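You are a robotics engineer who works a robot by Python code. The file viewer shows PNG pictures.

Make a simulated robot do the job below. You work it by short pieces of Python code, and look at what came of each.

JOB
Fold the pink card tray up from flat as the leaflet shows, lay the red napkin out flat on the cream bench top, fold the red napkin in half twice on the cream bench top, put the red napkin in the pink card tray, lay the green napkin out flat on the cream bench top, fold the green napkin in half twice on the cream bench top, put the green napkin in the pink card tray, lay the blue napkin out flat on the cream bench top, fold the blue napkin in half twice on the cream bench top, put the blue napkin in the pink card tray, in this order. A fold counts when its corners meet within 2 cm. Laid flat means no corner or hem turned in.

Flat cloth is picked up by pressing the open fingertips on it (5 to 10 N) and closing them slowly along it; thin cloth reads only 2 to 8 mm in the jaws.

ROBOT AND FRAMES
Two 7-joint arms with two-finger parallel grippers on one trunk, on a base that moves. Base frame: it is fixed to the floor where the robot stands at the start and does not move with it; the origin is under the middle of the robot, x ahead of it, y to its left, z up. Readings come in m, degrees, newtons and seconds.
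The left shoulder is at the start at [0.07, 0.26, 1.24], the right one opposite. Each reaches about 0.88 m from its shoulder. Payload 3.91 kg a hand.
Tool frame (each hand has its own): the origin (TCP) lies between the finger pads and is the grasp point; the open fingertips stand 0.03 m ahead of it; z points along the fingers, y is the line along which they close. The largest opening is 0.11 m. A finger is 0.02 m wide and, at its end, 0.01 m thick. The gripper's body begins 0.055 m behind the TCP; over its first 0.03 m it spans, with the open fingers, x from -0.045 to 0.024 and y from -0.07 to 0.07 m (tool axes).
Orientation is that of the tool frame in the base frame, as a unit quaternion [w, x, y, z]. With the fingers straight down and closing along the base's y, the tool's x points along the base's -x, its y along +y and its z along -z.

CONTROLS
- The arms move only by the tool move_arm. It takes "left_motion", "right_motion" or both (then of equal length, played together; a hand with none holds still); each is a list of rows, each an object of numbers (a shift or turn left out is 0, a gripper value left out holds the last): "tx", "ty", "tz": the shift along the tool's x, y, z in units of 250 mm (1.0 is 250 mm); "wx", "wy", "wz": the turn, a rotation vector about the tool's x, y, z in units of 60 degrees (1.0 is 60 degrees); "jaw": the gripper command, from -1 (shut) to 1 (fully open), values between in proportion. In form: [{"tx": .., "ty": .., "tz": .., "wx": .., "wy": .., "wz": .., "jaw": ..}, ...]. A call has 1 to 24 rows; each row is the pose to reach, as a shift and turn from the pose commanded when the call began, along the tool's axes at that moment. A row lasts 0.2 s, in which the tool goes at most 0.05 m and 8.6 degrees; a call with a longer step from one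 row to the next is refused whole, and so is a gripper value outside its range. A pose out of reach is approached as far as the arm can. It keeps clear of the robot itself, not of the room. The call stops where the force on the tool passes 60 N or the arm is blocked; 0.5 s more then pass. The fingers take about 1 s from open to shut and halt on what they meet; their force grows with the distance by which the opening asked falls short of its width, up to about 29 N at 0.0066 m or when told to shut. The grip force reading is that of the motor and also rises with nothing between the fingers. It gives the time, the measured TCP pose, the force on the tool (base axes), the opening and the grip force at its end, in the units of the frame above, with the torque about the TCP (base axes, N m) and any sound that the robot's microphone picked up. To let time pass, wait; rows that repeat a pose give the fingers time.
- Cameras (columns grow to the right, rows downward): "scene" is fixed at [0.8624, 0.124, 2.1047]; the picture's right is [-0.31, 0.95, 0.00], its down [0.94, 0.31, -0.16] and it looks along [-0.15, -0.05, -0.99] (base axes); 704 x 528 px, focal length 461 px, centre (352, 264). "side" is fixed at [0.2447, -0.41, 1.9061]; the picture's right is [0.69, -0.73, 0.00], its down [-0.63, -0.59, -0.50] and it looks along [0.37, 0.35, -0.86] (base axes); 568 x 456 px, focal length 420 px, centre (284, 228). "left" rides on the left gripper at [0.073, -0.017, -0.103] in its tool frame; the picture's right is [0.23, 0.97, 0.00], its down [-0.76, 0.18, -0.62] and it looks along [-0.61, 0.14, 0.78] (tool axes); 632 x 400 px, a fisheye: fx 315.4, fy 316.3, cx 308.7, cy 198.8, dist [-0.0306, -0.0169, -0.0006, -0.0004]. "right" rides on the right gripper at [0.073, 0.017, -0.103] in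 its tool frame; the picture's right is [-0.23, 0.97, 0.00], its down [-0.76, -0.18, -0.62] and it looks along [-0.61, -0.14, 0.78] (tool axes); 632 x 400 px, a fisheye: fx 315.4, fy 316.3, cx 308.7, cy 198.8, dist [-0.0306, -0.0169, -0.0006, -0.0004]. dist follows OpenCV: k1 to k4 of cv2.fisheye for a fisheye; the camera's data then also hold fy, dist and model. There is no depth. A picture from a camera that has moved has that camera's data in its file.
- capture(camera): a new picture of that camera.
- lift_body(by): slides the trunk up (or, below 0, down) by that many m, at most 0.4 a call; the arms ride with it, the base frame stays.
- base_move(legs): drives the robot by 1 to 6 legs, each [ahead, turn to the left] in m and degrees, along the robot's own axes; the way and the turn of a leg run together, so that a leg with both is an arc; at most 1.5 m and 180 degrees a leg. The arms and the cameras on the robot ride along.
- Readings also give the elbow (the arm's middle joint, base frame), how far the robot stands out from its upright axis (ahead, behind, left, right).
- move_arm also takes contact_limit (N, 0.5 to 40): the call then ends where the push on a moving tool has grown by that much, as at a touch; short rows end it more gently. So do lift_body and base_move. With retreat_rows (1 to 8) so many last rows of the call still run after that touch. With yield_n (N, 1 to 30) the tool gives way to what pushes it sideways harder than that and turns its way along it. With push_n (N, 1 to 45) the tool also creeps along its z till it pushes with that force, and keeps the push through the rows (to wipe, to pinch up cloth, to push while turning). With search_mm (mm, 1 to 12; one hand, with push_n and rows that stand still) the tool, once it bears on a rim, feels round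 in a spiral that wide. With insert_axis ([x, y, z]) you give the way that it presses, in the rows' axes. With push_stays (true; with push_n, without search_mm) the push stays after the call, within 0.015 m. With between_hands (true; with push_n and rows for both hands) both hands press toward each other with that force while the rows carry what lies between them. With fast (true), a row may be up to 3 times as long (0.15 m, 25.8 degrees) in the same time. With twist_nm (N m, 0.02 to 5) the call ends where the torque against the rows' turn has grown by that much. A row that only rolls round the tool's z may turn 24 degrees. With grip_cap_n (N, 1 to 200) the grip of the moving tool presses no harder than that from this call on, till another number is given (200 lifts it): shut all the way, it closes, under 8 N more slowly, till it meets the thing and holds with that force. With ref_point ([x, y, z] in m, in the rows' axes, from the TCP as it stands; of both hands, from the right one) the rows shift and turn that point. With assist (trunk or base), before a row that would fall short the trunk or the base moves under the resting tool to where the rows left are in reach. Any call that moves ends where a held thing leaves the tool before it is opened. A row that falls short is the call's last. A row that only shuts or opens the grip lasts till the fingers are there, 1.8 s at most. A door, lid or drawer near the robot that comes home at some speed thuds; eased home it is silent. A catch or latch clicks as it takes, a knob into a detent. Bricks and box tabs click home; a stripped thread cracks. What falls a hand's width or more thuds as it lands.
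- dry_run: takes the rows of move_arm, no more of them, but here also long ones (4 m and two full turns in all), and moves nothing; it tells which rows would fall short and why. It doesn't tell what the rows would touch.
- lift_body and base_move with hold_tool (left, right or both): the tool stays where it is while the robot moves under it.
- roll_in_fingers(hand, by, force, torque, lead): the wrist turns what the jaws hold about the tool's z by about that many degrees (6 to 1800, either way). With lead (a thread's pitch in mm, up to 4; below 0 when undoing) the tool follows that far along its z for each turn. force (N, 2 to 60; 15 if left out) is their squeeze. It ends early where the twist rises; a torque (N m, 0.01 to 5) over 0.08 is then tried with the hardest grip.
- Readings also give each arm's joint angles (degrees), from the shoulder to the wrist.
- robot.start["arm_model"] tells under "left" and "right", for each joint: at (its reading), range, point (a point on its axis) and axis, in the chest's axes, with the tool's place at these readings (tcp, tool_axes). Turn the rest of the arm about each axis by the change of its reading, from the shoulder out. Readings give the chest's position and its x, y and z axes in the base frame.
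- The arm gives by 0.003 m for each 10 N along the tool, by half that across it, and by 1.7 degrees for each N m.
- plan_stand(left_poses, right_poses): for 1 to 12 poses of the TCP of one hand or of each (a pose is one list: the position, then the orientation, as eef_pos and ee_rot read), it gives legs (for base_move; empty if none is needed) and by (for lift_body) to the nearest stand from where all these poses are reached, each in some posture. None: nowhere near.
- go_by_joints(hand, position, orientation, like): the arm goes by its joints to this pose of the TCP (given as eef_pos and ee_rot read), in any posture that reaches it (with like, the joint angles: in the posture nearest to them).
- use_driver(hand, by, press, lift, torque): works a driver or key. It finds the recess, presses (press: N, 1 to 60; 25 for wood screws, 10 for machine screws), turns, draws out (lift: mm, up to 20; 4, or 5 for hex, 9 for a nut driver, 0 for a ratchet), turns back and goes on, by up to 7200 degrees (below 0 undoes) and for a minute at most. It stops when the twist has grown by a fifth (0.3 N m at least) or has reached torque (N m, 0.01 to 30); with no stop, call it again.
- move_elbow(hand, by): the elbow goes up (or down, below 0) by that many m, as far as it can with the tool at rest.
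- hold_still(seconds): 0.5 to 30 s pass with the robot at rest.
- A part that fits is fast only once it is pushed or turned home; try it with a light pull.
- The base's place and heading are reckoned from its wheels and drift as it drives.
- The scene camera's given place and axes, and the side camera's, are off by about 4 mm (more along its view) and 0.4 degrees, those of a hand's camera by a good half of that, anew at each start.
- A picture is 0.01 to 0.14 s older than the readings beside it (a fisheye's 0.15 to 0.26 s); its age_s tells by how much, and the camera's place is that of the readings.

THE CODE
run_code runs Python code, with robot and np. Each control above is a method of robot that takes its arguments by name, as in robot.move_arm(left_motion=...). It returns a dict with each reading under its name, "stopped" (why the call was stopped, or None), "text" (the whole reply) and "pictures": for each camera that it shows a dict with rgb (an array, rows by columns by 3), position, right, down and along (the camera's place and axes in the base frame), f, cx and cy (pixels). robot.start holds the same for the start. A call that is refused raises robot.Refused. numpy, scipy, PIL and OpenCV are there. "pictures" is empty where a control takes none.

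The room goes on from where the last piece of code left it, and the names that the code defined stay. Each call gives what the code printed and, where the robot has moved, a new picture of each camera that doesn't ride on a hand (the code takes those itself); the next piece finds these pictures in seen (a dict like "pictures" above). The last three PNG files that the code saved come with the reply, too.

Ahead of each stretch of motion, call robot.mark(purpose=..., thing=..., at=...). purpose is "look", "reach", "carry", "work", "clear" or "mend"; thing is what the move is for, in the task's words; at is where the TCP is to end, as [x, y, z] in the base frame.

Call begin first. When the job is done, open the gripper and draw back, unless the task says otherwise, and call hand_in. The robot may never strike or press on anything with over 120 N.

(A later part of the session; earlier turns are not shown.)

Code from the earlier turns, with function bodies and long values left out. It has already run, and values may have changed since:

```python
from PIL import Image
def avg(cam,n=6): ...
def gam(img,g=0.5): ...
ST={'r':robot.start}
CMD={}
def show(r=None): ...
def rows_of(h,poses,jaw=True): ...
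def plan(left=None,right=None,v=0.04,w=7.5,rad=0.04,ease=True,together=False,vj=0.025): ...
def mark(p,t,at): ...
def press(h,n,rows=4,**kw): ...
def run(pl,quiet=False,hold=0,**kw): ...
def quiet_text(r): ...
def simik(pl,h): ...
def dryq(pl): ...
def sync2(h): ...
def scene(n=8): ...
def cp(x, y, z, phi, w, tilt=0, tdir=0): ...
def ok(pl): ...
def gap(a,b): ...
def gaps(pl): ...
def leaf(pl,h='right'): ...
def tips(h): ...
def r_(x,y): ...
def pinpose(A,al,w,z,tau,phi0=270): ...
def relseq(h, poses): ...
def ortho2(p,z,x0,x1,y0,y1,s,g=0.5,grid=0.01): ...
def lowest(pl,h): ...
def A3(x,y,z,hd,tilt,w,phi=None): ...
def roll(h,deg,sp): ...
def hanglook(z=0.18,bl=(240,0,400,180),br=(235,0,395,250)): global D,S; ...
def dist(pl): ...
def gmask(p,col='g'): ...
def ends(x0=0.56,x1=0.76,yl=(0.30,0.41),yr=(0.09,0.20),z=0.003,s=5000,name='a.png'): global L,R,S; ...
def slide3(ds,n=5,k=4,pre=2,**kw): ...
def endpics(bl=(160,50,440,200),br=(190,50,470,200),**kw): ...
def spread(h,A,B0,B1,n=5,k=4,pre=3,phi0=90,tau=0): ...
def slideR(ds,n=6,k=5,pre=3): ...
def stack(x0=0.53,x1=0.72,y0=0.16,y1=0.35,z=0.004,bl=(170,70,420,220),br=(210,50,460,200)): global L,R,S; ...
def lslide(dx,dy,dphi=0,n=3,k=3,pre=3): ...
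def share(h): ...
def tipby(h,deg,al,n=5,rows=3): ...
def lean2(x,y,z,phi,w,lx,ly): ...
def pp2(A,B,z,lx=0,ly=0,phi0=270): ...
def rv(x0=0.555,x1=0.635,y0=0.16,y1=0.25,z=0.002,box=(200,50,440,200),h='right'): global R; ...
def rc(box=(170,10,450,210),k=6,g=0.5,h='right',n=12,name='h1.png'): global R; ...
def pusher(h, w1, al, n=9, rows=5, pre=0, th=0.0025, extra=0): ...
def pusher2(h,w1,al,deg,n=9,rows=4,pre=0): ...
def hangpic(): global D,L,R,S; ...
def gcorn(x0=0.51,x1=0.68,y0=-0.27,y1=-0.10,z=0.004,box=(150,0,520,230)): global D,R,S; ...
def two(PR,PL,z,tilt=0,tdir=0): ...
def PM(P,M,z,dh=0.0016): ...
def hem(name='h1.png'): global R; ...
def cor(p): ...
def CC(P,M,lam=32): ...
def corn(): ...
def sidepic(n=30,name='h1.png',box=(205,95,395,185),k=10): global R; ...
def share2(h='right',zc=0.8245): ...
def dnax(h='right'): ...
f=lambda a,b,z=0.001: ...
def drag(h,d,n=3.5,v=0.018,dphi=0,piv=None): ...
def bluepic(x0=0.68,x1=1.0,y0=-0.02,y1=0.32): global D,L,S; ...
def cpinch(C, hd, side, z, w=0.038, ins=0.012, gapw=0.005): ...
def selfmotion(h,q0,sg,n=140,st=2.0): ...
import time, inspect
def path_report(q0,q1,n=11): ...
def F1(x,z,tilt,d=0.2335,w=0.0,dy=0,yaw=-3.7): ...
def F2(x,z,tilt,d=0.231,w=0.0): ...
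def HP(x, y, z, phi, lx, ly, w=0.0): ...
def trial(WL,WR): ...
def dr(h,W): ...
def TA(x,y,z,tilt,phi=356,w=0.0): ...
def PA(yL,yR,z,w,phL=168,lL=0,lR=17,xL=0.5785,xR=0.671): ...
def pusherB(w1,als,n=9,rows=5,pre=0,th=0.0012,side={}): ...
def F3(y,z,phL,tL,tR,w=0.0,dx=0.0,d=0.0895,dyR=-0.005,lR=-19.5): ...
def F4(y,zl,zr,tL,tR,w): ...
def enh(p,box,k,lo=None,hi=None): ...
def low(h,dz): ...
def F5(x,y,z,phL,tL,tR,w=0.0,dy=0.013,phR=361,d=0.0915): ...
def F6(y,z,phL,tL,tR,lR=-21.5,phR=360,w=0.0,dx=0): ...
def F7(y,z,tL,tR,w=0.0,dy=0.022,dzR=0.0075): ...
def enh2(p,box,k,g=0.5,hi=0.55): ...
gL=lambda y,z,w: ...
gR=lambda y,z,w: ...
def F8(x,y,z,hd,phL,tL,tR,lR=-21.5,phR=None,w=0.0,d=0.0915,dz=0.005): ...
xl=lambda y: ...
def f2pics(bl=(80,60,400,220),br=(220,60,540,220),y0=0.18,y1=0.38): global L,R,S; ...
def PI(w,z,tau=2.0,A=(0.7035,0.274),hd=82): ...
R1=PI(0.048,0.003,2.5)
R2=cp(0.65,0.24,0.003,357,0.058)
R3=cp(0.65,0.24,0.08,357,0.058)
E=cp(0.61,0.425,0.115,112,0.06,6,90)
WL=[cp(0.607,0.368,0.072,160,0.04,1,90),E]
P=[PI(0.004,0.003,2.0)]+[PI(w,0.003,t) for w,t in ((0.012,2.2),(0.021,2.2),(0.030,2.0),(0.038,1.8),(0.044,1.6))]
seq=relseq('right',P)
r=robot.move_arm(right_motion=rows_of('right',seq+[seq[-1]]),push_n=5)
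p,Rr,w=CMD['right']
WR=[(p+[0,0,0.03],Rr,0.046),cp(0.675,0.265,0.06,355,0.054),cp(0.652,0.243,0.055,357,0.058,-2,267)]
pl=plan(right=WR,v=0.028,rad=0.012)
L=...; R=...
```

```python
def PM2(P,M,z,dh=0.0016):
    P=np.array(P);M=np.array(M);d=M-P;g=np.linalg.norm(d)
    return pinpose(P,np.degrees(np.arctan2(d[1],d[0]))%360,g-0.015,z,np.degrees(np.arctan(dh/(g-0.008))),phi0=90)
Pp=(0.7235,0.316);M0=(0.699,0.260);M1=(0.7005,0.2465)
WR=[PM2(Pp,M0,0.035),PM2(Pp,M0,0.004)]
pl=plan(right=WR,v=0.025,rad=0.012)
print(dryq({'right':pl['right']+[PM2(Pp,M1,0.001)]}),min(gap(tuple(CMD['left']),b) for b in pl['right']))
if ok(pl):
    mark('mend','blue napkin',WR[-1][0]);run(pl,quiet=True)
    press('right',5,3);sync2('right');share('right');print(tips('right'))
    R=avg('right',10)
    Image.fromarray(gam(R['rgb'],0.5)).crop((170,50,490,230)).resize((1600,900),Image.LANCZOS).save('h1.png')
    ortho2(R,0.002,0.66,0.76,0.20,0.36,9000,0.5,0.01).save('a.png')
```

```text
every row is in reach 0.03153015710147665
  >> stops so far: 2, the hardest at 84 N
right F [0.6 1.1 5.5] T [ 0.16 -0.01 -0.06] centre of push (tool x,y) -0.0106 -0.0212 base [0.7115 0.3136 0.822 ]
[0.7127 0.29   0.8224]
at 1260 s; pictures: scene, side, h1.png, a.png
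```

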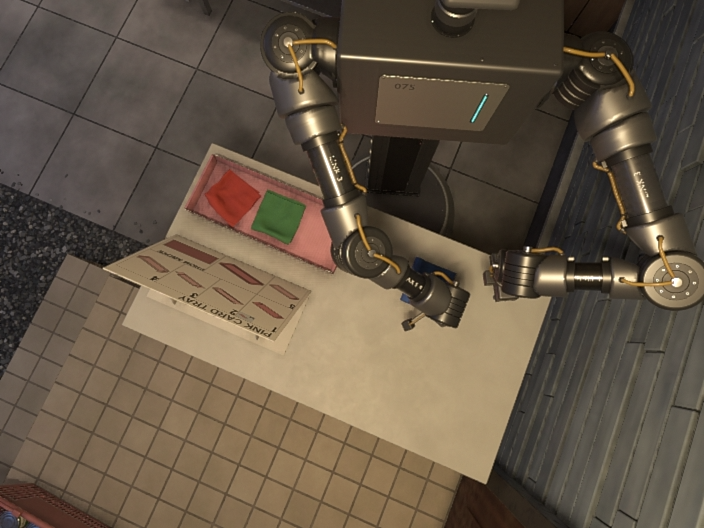

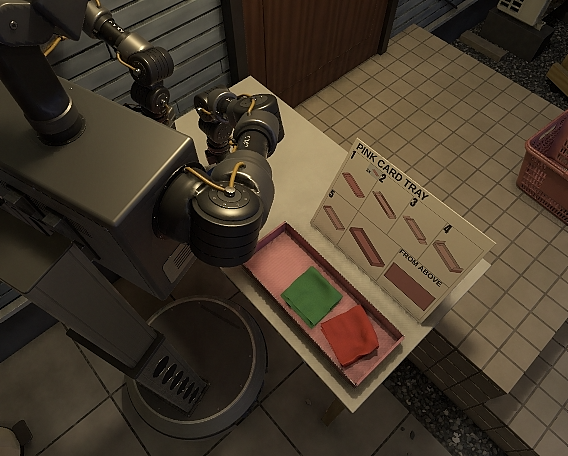

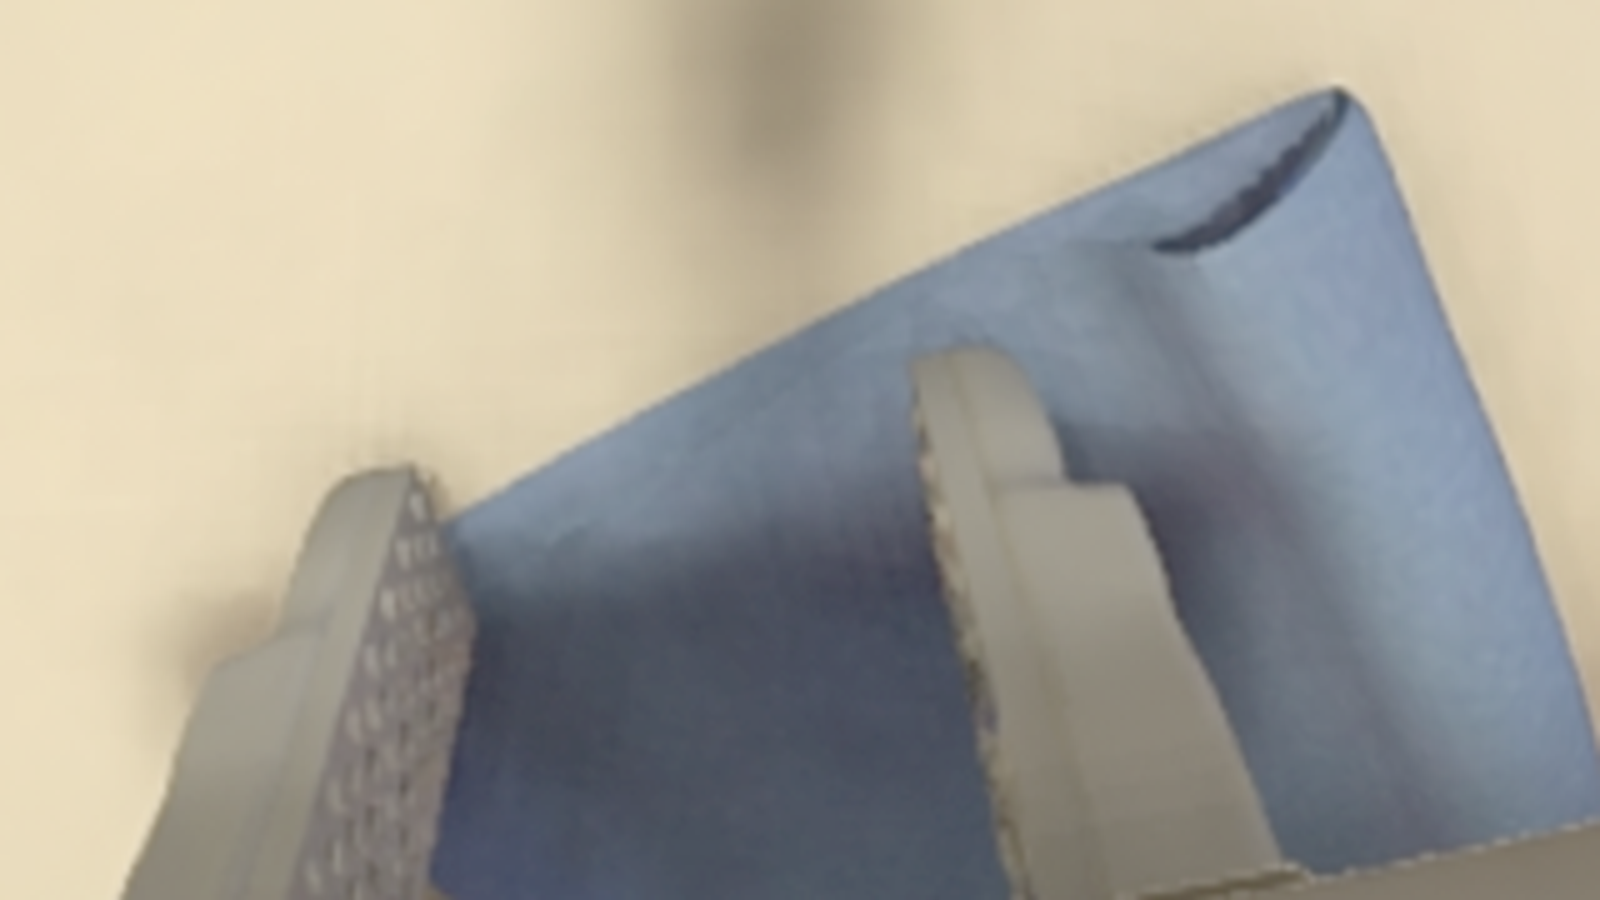

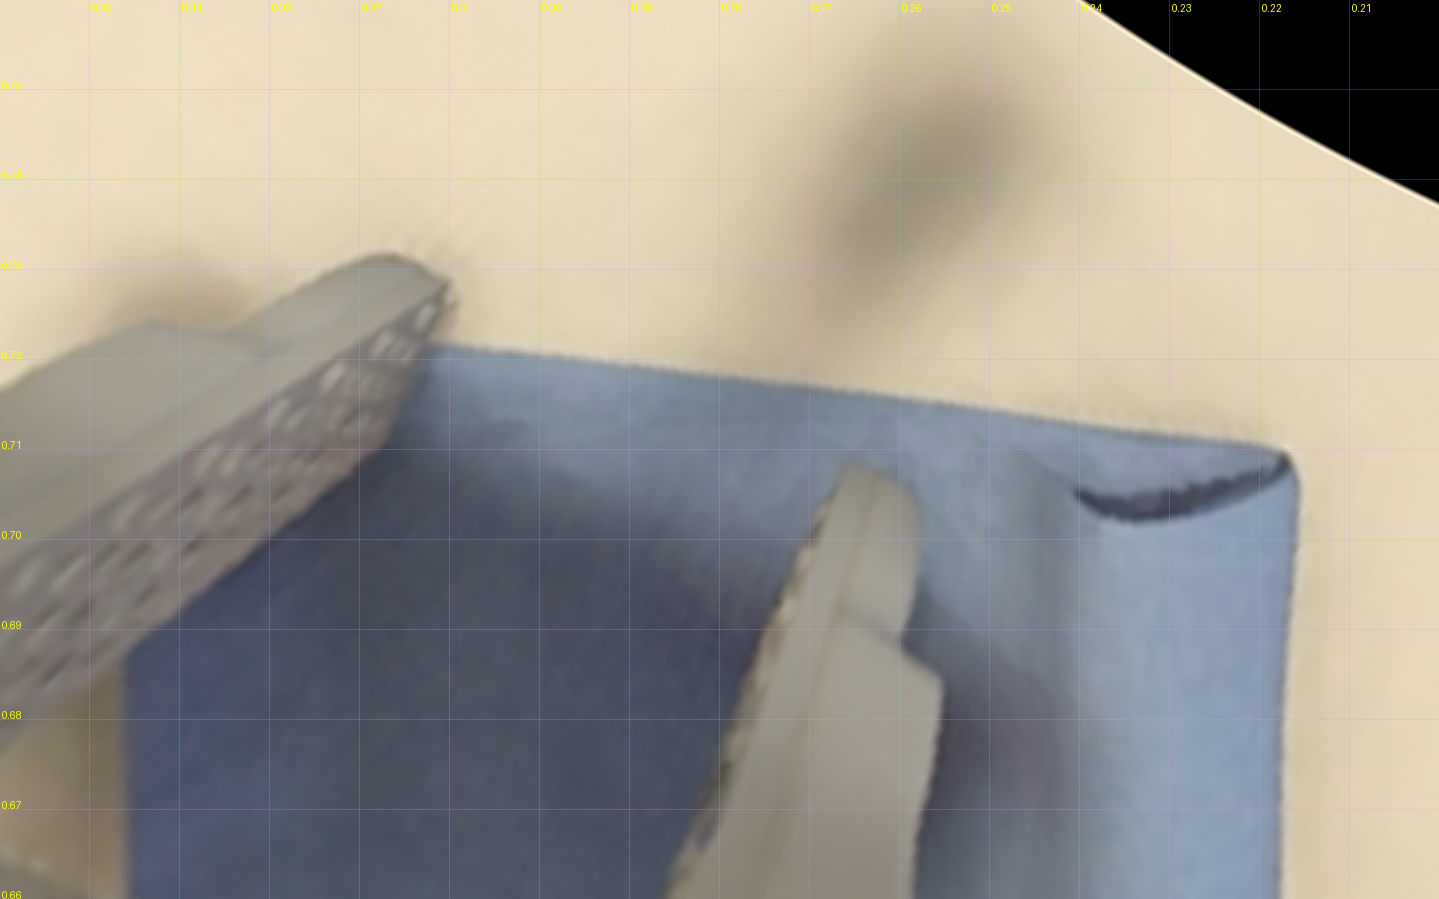

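```python
M0=np.array(M0);M1=np.array(M1)
P=[PM2(Pp,M0+(M1-M0)*i/4,0.001) for i in range(5)]
seq=relseq('right',P)
r=robot.move_arm(right_motion=rows_of('right',seq+[seq[-1]]),push_n=5);ST['r']=r;CMD['right'][2]=seq[-1][2];sync2('right');print(quiet_text(r))
share('right');print(tips('right'),r['right_width'])
R=avg('right',10);L=avg('left',12)
a=Image.fromarray(gam(R['rgb'],0.5)).crop((150,50,470,230)).resize((1600,900),Image.LANCZOS)
b=Image.fromarray(gam(L['rgb'],0.5)).crop((200,150,360,250)).resize((1600,1000),Image.LANCZOS)
im=Image.new('RGB',(1600,1900));im.paste(a,(0,0));im.paste(b,(0,900));im.save('h1.png')
ortho2(R,0.002,0.66,0.76,0.20,0.36,9000,0.5,0.01).save('a.png')
```

```text
[]
right F [-0.2  0.2  4.3] T [0.14 0.02 0.02] centre of push (tool x,y) -0.0129 -0.029 base [0.7087 0.3154 0.8232]
[0.7117 0.2838 0.8237] 0.0576
at 1262 s; pictures: scene, side, h1.png, a.png
```

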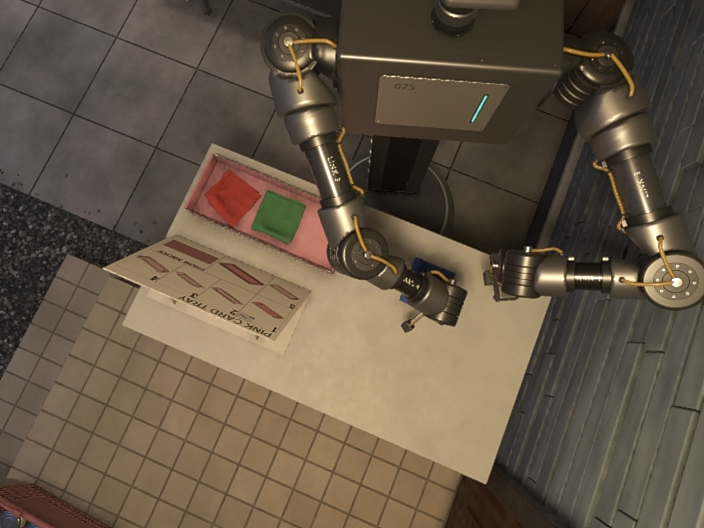

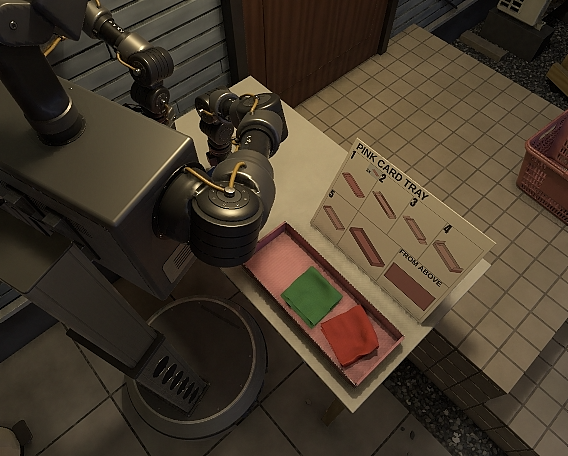

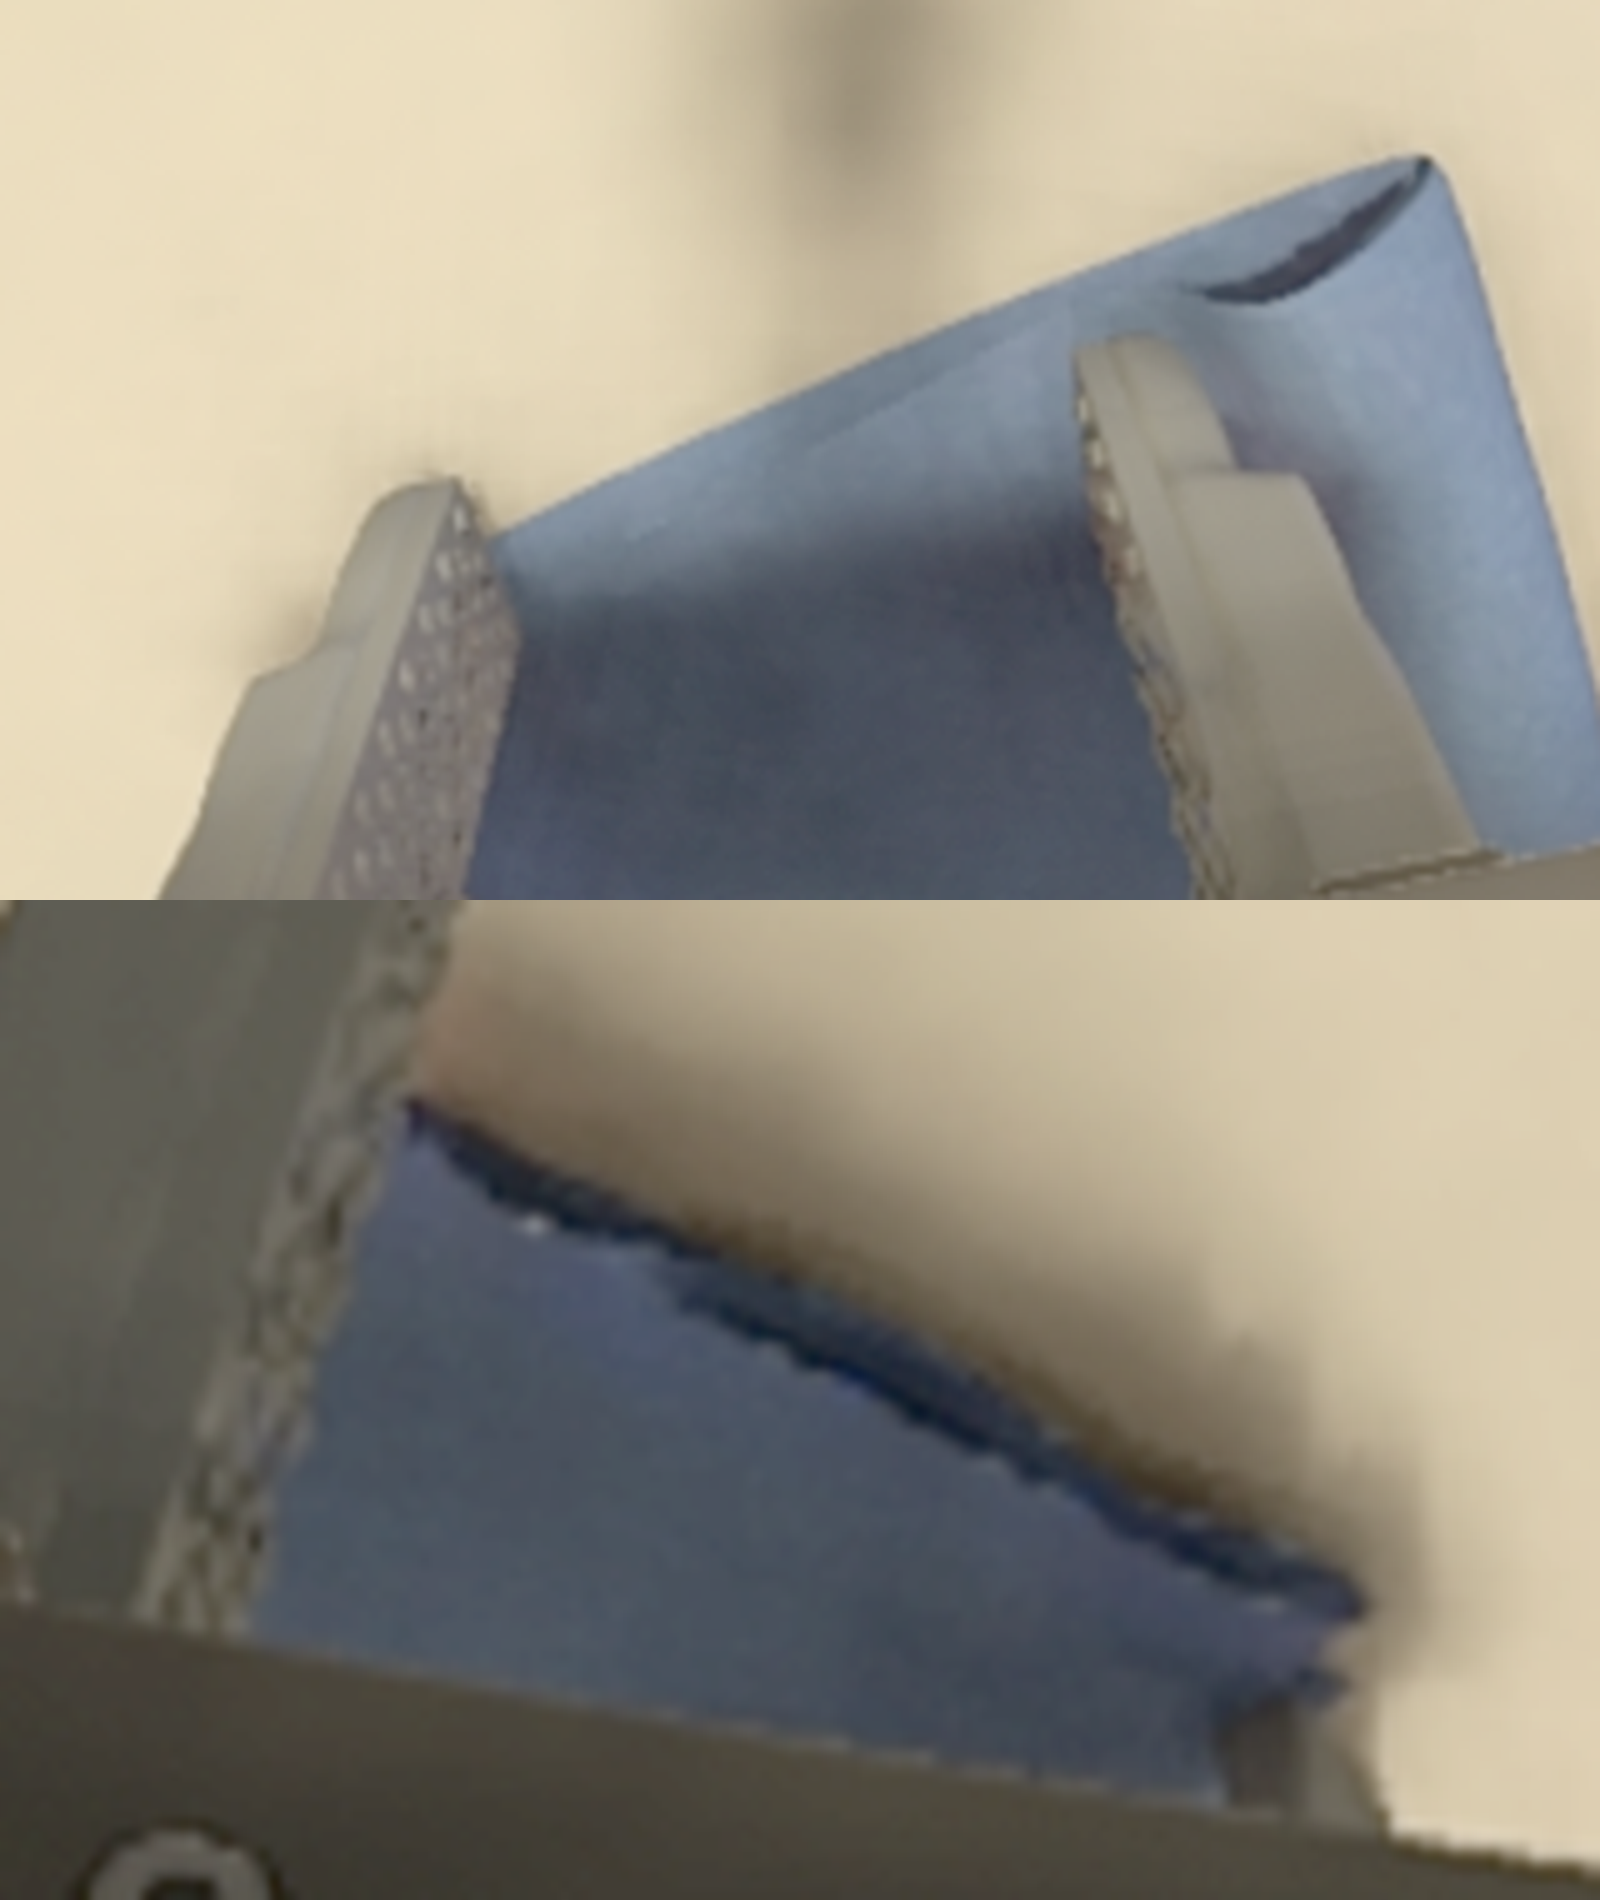

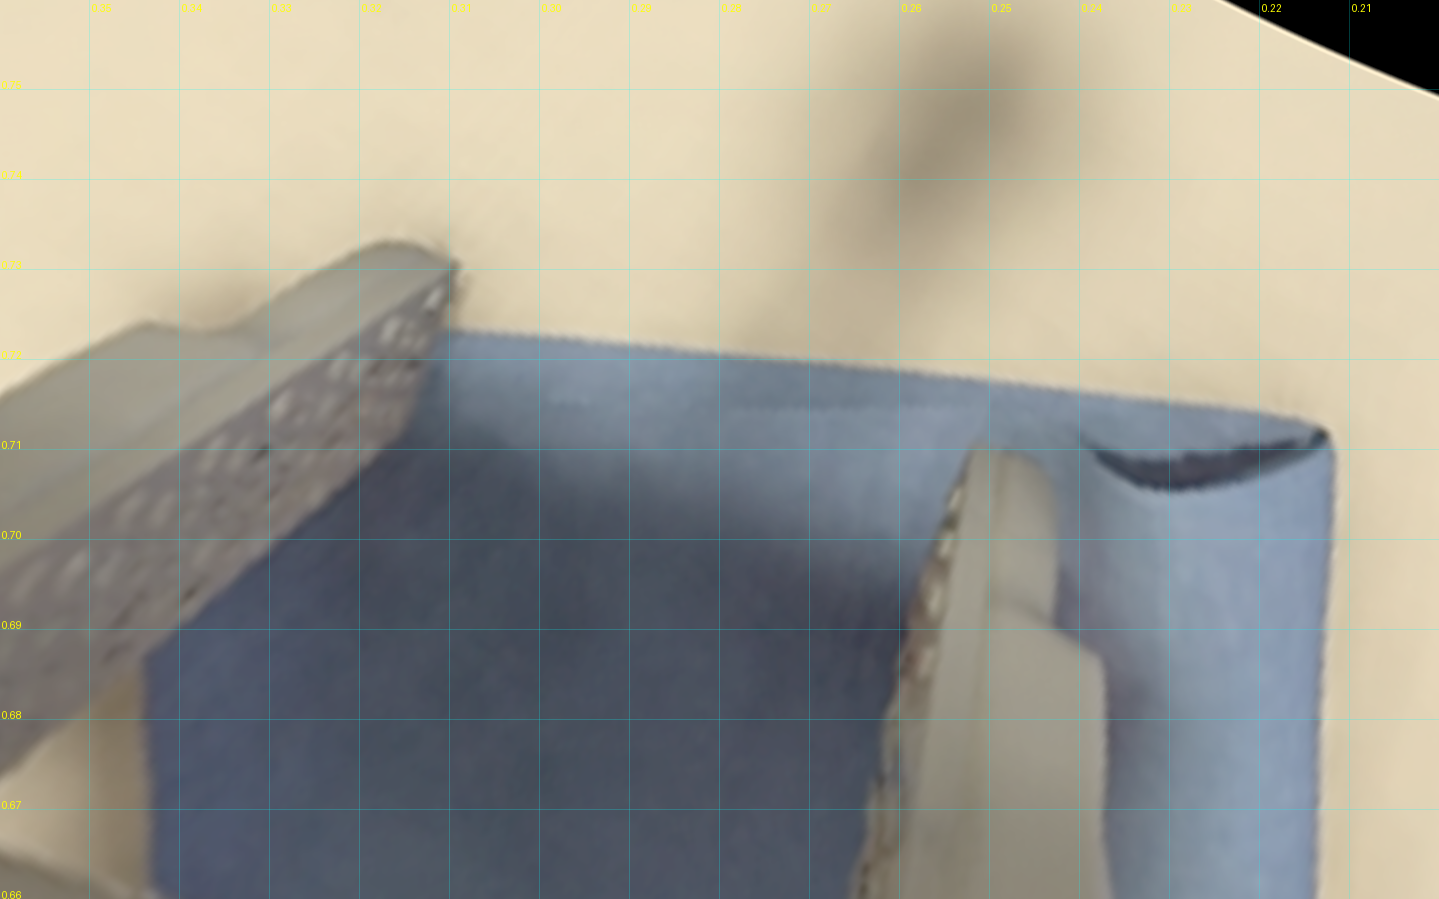

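```python
Pp2=np.array([0.7305,0.3135]);M0=np.array([0.703,0.262]);M1=np.array([0.7035,0.248])
WR=[PM2(Pp,(0.7005,0.2465),0.022),PM2(Pp2,M0,0.022),PM2(Pp2,M0,0.003)]
pl=plan(right=WR,v=0.018,rad=0.008)
if ok(pl):
    mark('mend','blue napkin',WR[-1][0]);run(pl,quiet=True)
    press('right',5,3);sync2('right');share('right');print(tips('right'))
    R=avg('right',10);L=avg('left',12)
    a=Image.fromarray(gam(R['rgb'],0.5)).crop((150,50,470,230)).resize((1600,900),Image.LANCZOS)
    b=Image.fromarray(gam(L['rgb'],0.5)).crop((200,150,360,250)).resize((1600,1000),Image.LANCZOS)
    im=Image.new('RGB',(1600,1900));im.paste(a,(0,0));im.paste(b,(0,900));im.save('h1.png')
    ortho2(R,0.002,0.66,0.76,0.20,0.36,9000,0.5,0.01).save('a.png')
```

```text
>> stops so far: 2, the hardest at 84 N
right F [ 0.4 -0.9  5.1] T [ 0.12 -0.05 -0.03] centre of push (tool x,y) -0.0071 -0.0299 base [0.7254 0.3156 0.8209]
[0.7177 0.2859 0.8217]
at 1264 s; pictures: scene, side, h1.png, a.png
```

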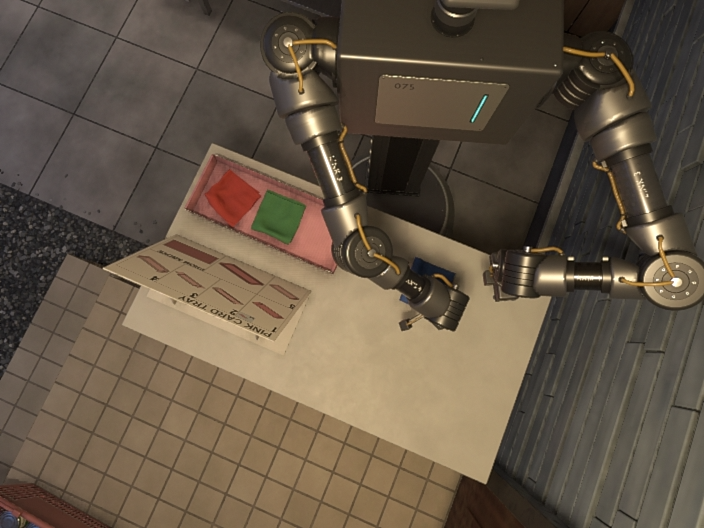

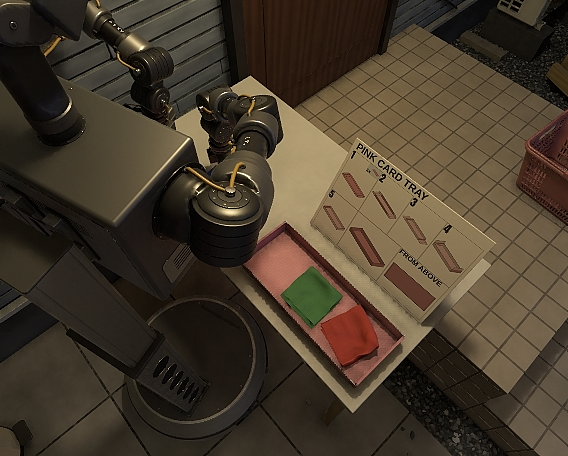

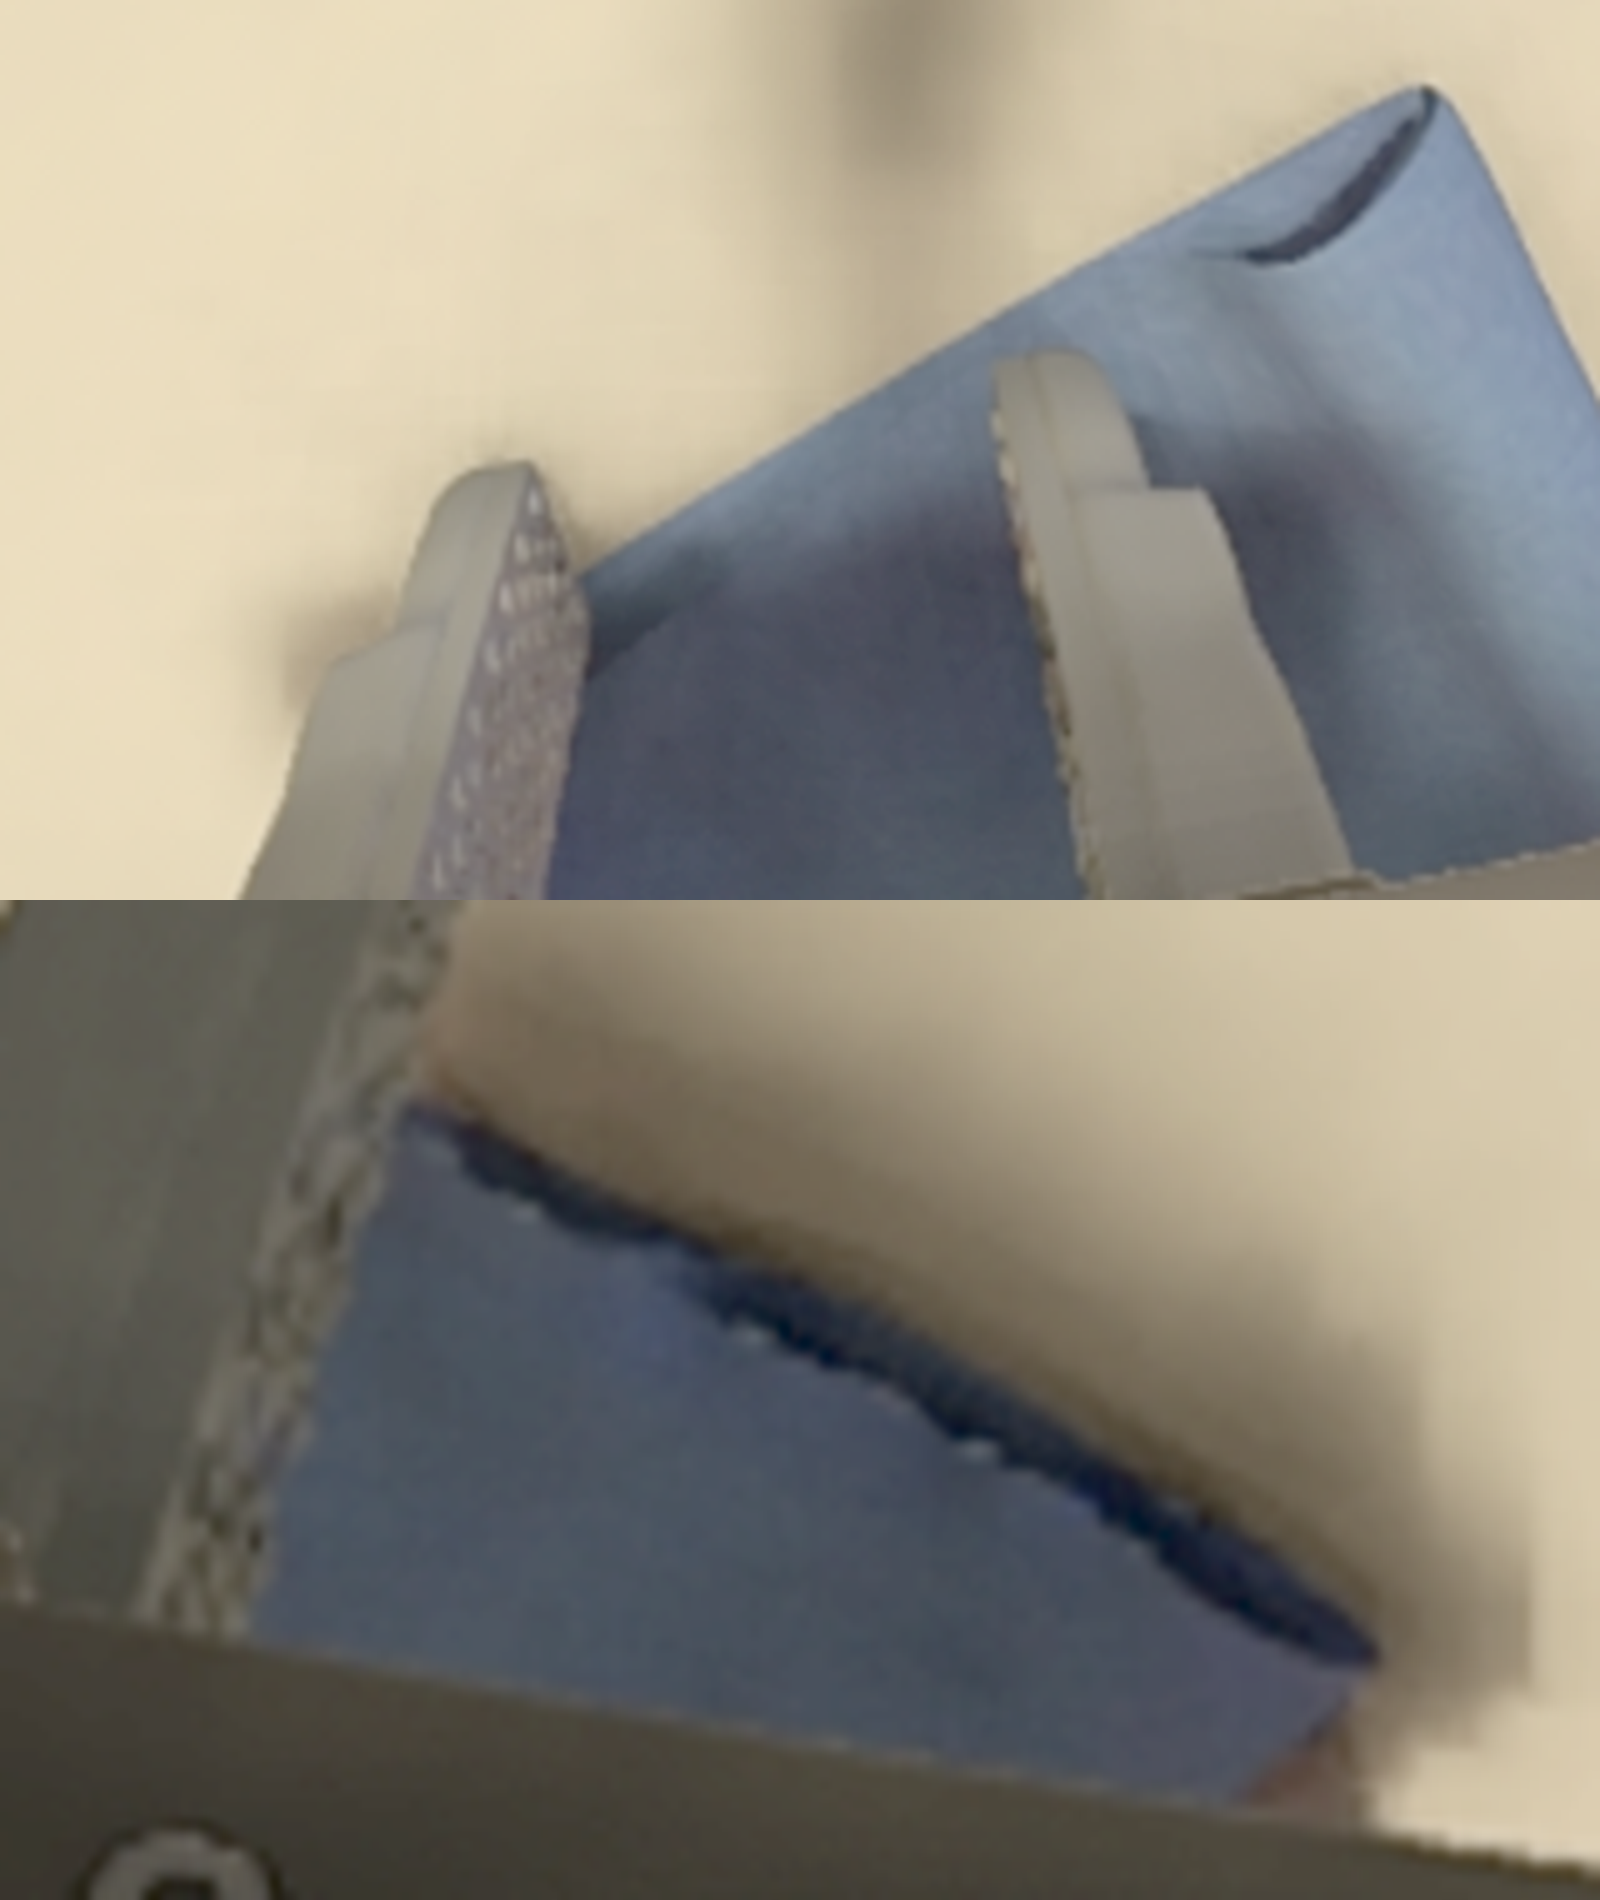

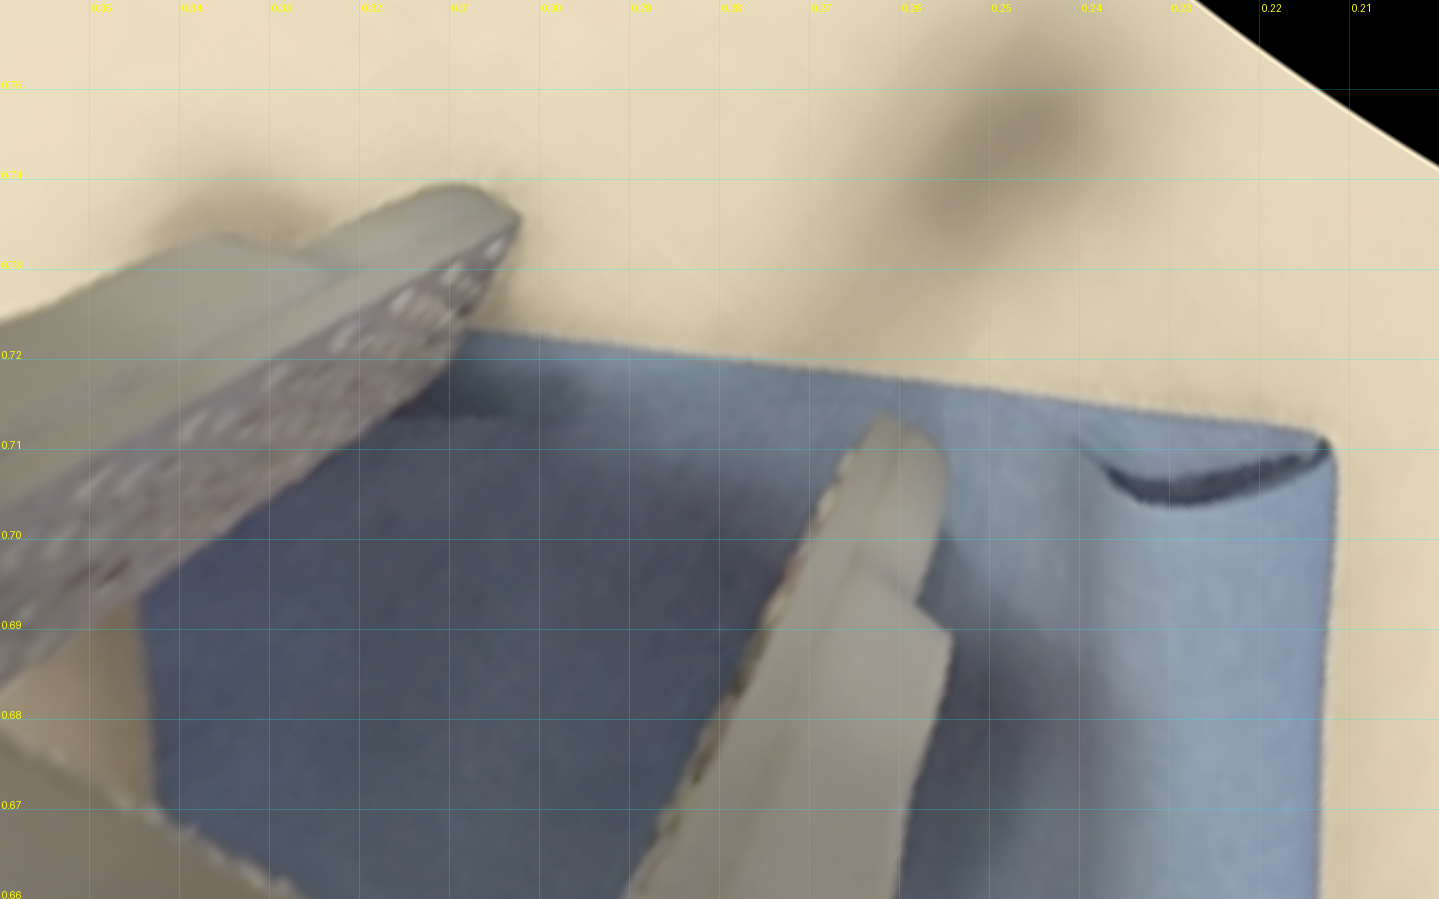

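```python
import time, inspect
mark('mend','blue napkin',[0.718,0.281,0.85])
P=[PM2(Pp2,M0+(M1-M0)*i/4,0.001) for i in range(5)]; seq=relseq('right',P)
r=robot.move_arm(right_motion=rows_of('right',seq+[seq[-1]]),push_n=5)
ST['r']=r; CMD['right'][2]=seq[-1][2]; sync2('right')
print(quiet_text(r)); share('right')
p=robot.capture(camera='right')['pictures']['right']
from PIL import Image
Image.fromarray(p['rgb']).resize((1264,800),Image.LANCZOS).save('r.png')
```

```text
[]
right F [0.5 2.2 4.6] T [ 0.12  0.05 -0.07] centre of push (tool x,y) -0.0175 -0.0061 base [0.7041 0.2929 0.8228]
at 1266 s; pictures: scene, side, r.png
```

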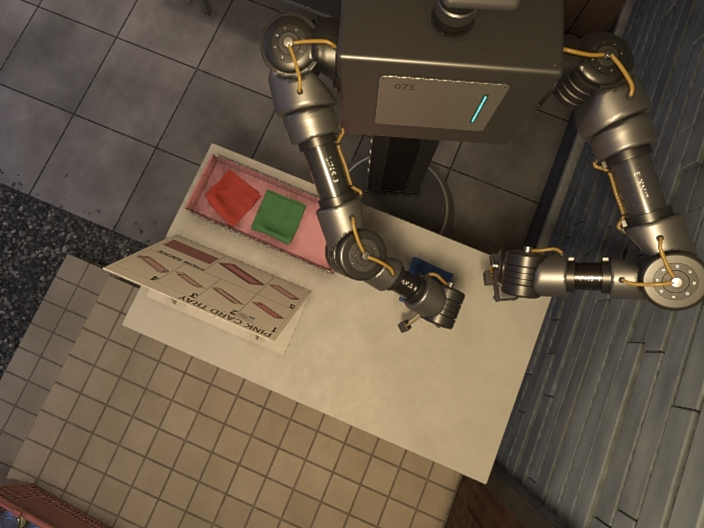

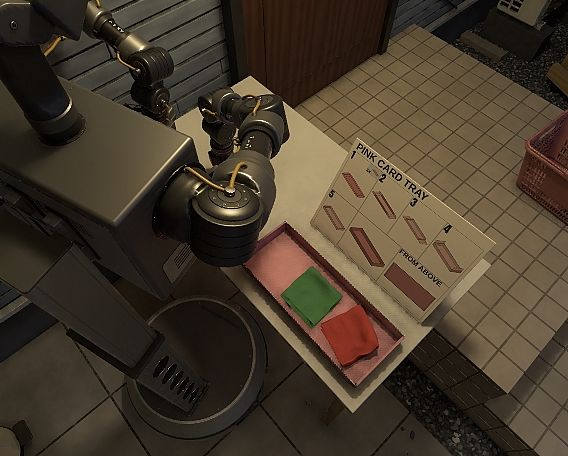

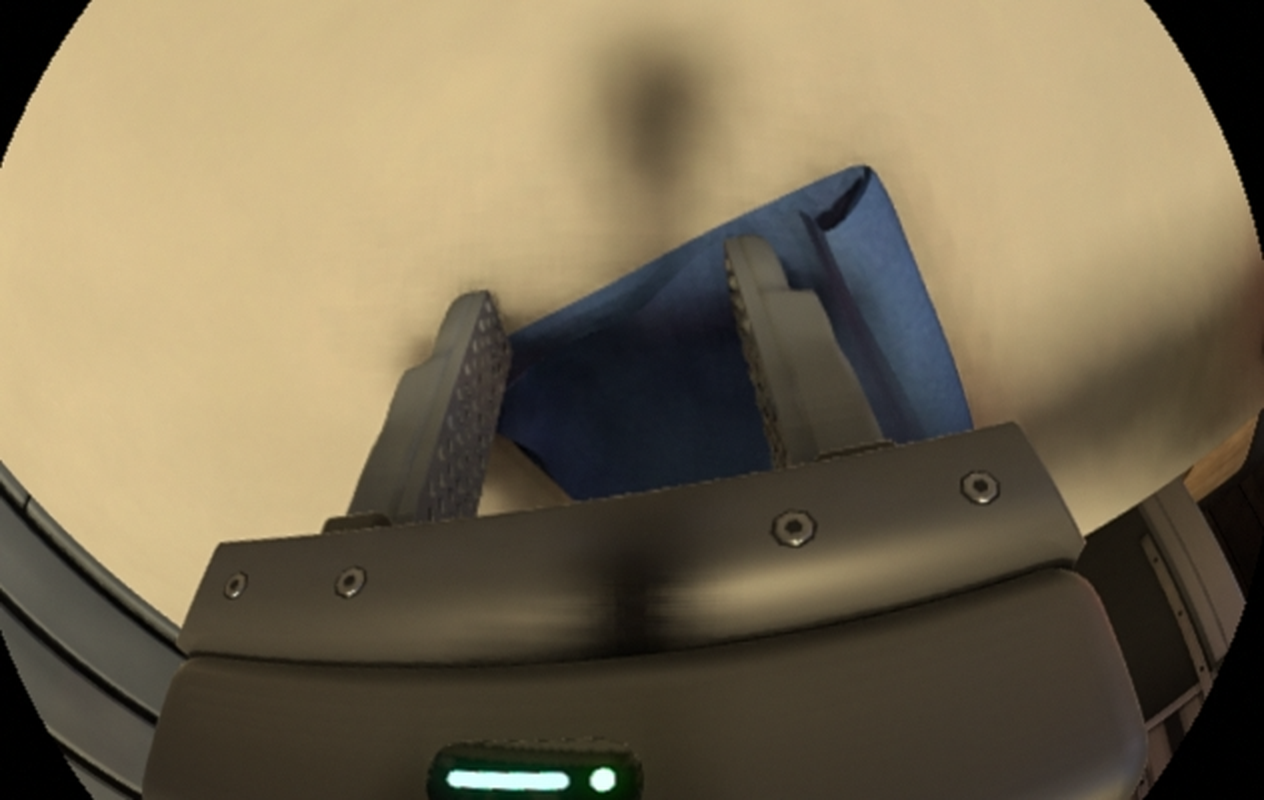

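```python
p,Rr,w=CMD['right']
hov=cp(0.652,0.243,0.055,357,0.058,-2,267)
pl=plan(right=[(p+[0,0,0.03],Rr,w),hov],rad=0.015)
print(len(pl['right']), min(gap(tuple(CMD['left']),b) for b in pl['right']), leaf(pl))
mark('clear','blue napkin',hov[0])
run(pl)
robot.hold_still(seconds=1.5)
R=avg('right',10); L=avg('left',10); S=avg('scene',8)
Image.fromarray(gam(R['rgb'],0.6)).resize((1264,800),Image.LANCZOS).save('r.png')
Image.fromarray(gam(L['rgb'],0.6)).resize((1264,800),Image.LANCZOS).save('l.png')
```

```text
5 0.042777602534756196 0.244
t 1267.3 stopped None {}
left [0.6106 0.4224 0.9675] z [-0.005  0.111 -0.994] phi 112.4 F [-0.3, 0.0, -0.8] w 0.0601 g 0.1 
    q [86.0, 27.9, -117.5, 122.2, -73.0, -19.2, 102.3] el [0.592, 0.6053, 1.3285]
right [0.6513 0.2421 0.906 ] z [ 0.001  0.032 -0.999] phi -3.2 F [0.0, -0.1, -0.7] w 0.0579 g 0.1 
    q [73.1, -7.6, -109.7, 88.0, -70.2, -16.8, 22.0] el [0.7365, 0.0289, 1.2446]
at 1269 s; pictures: scene, side, r.png, l.png
```

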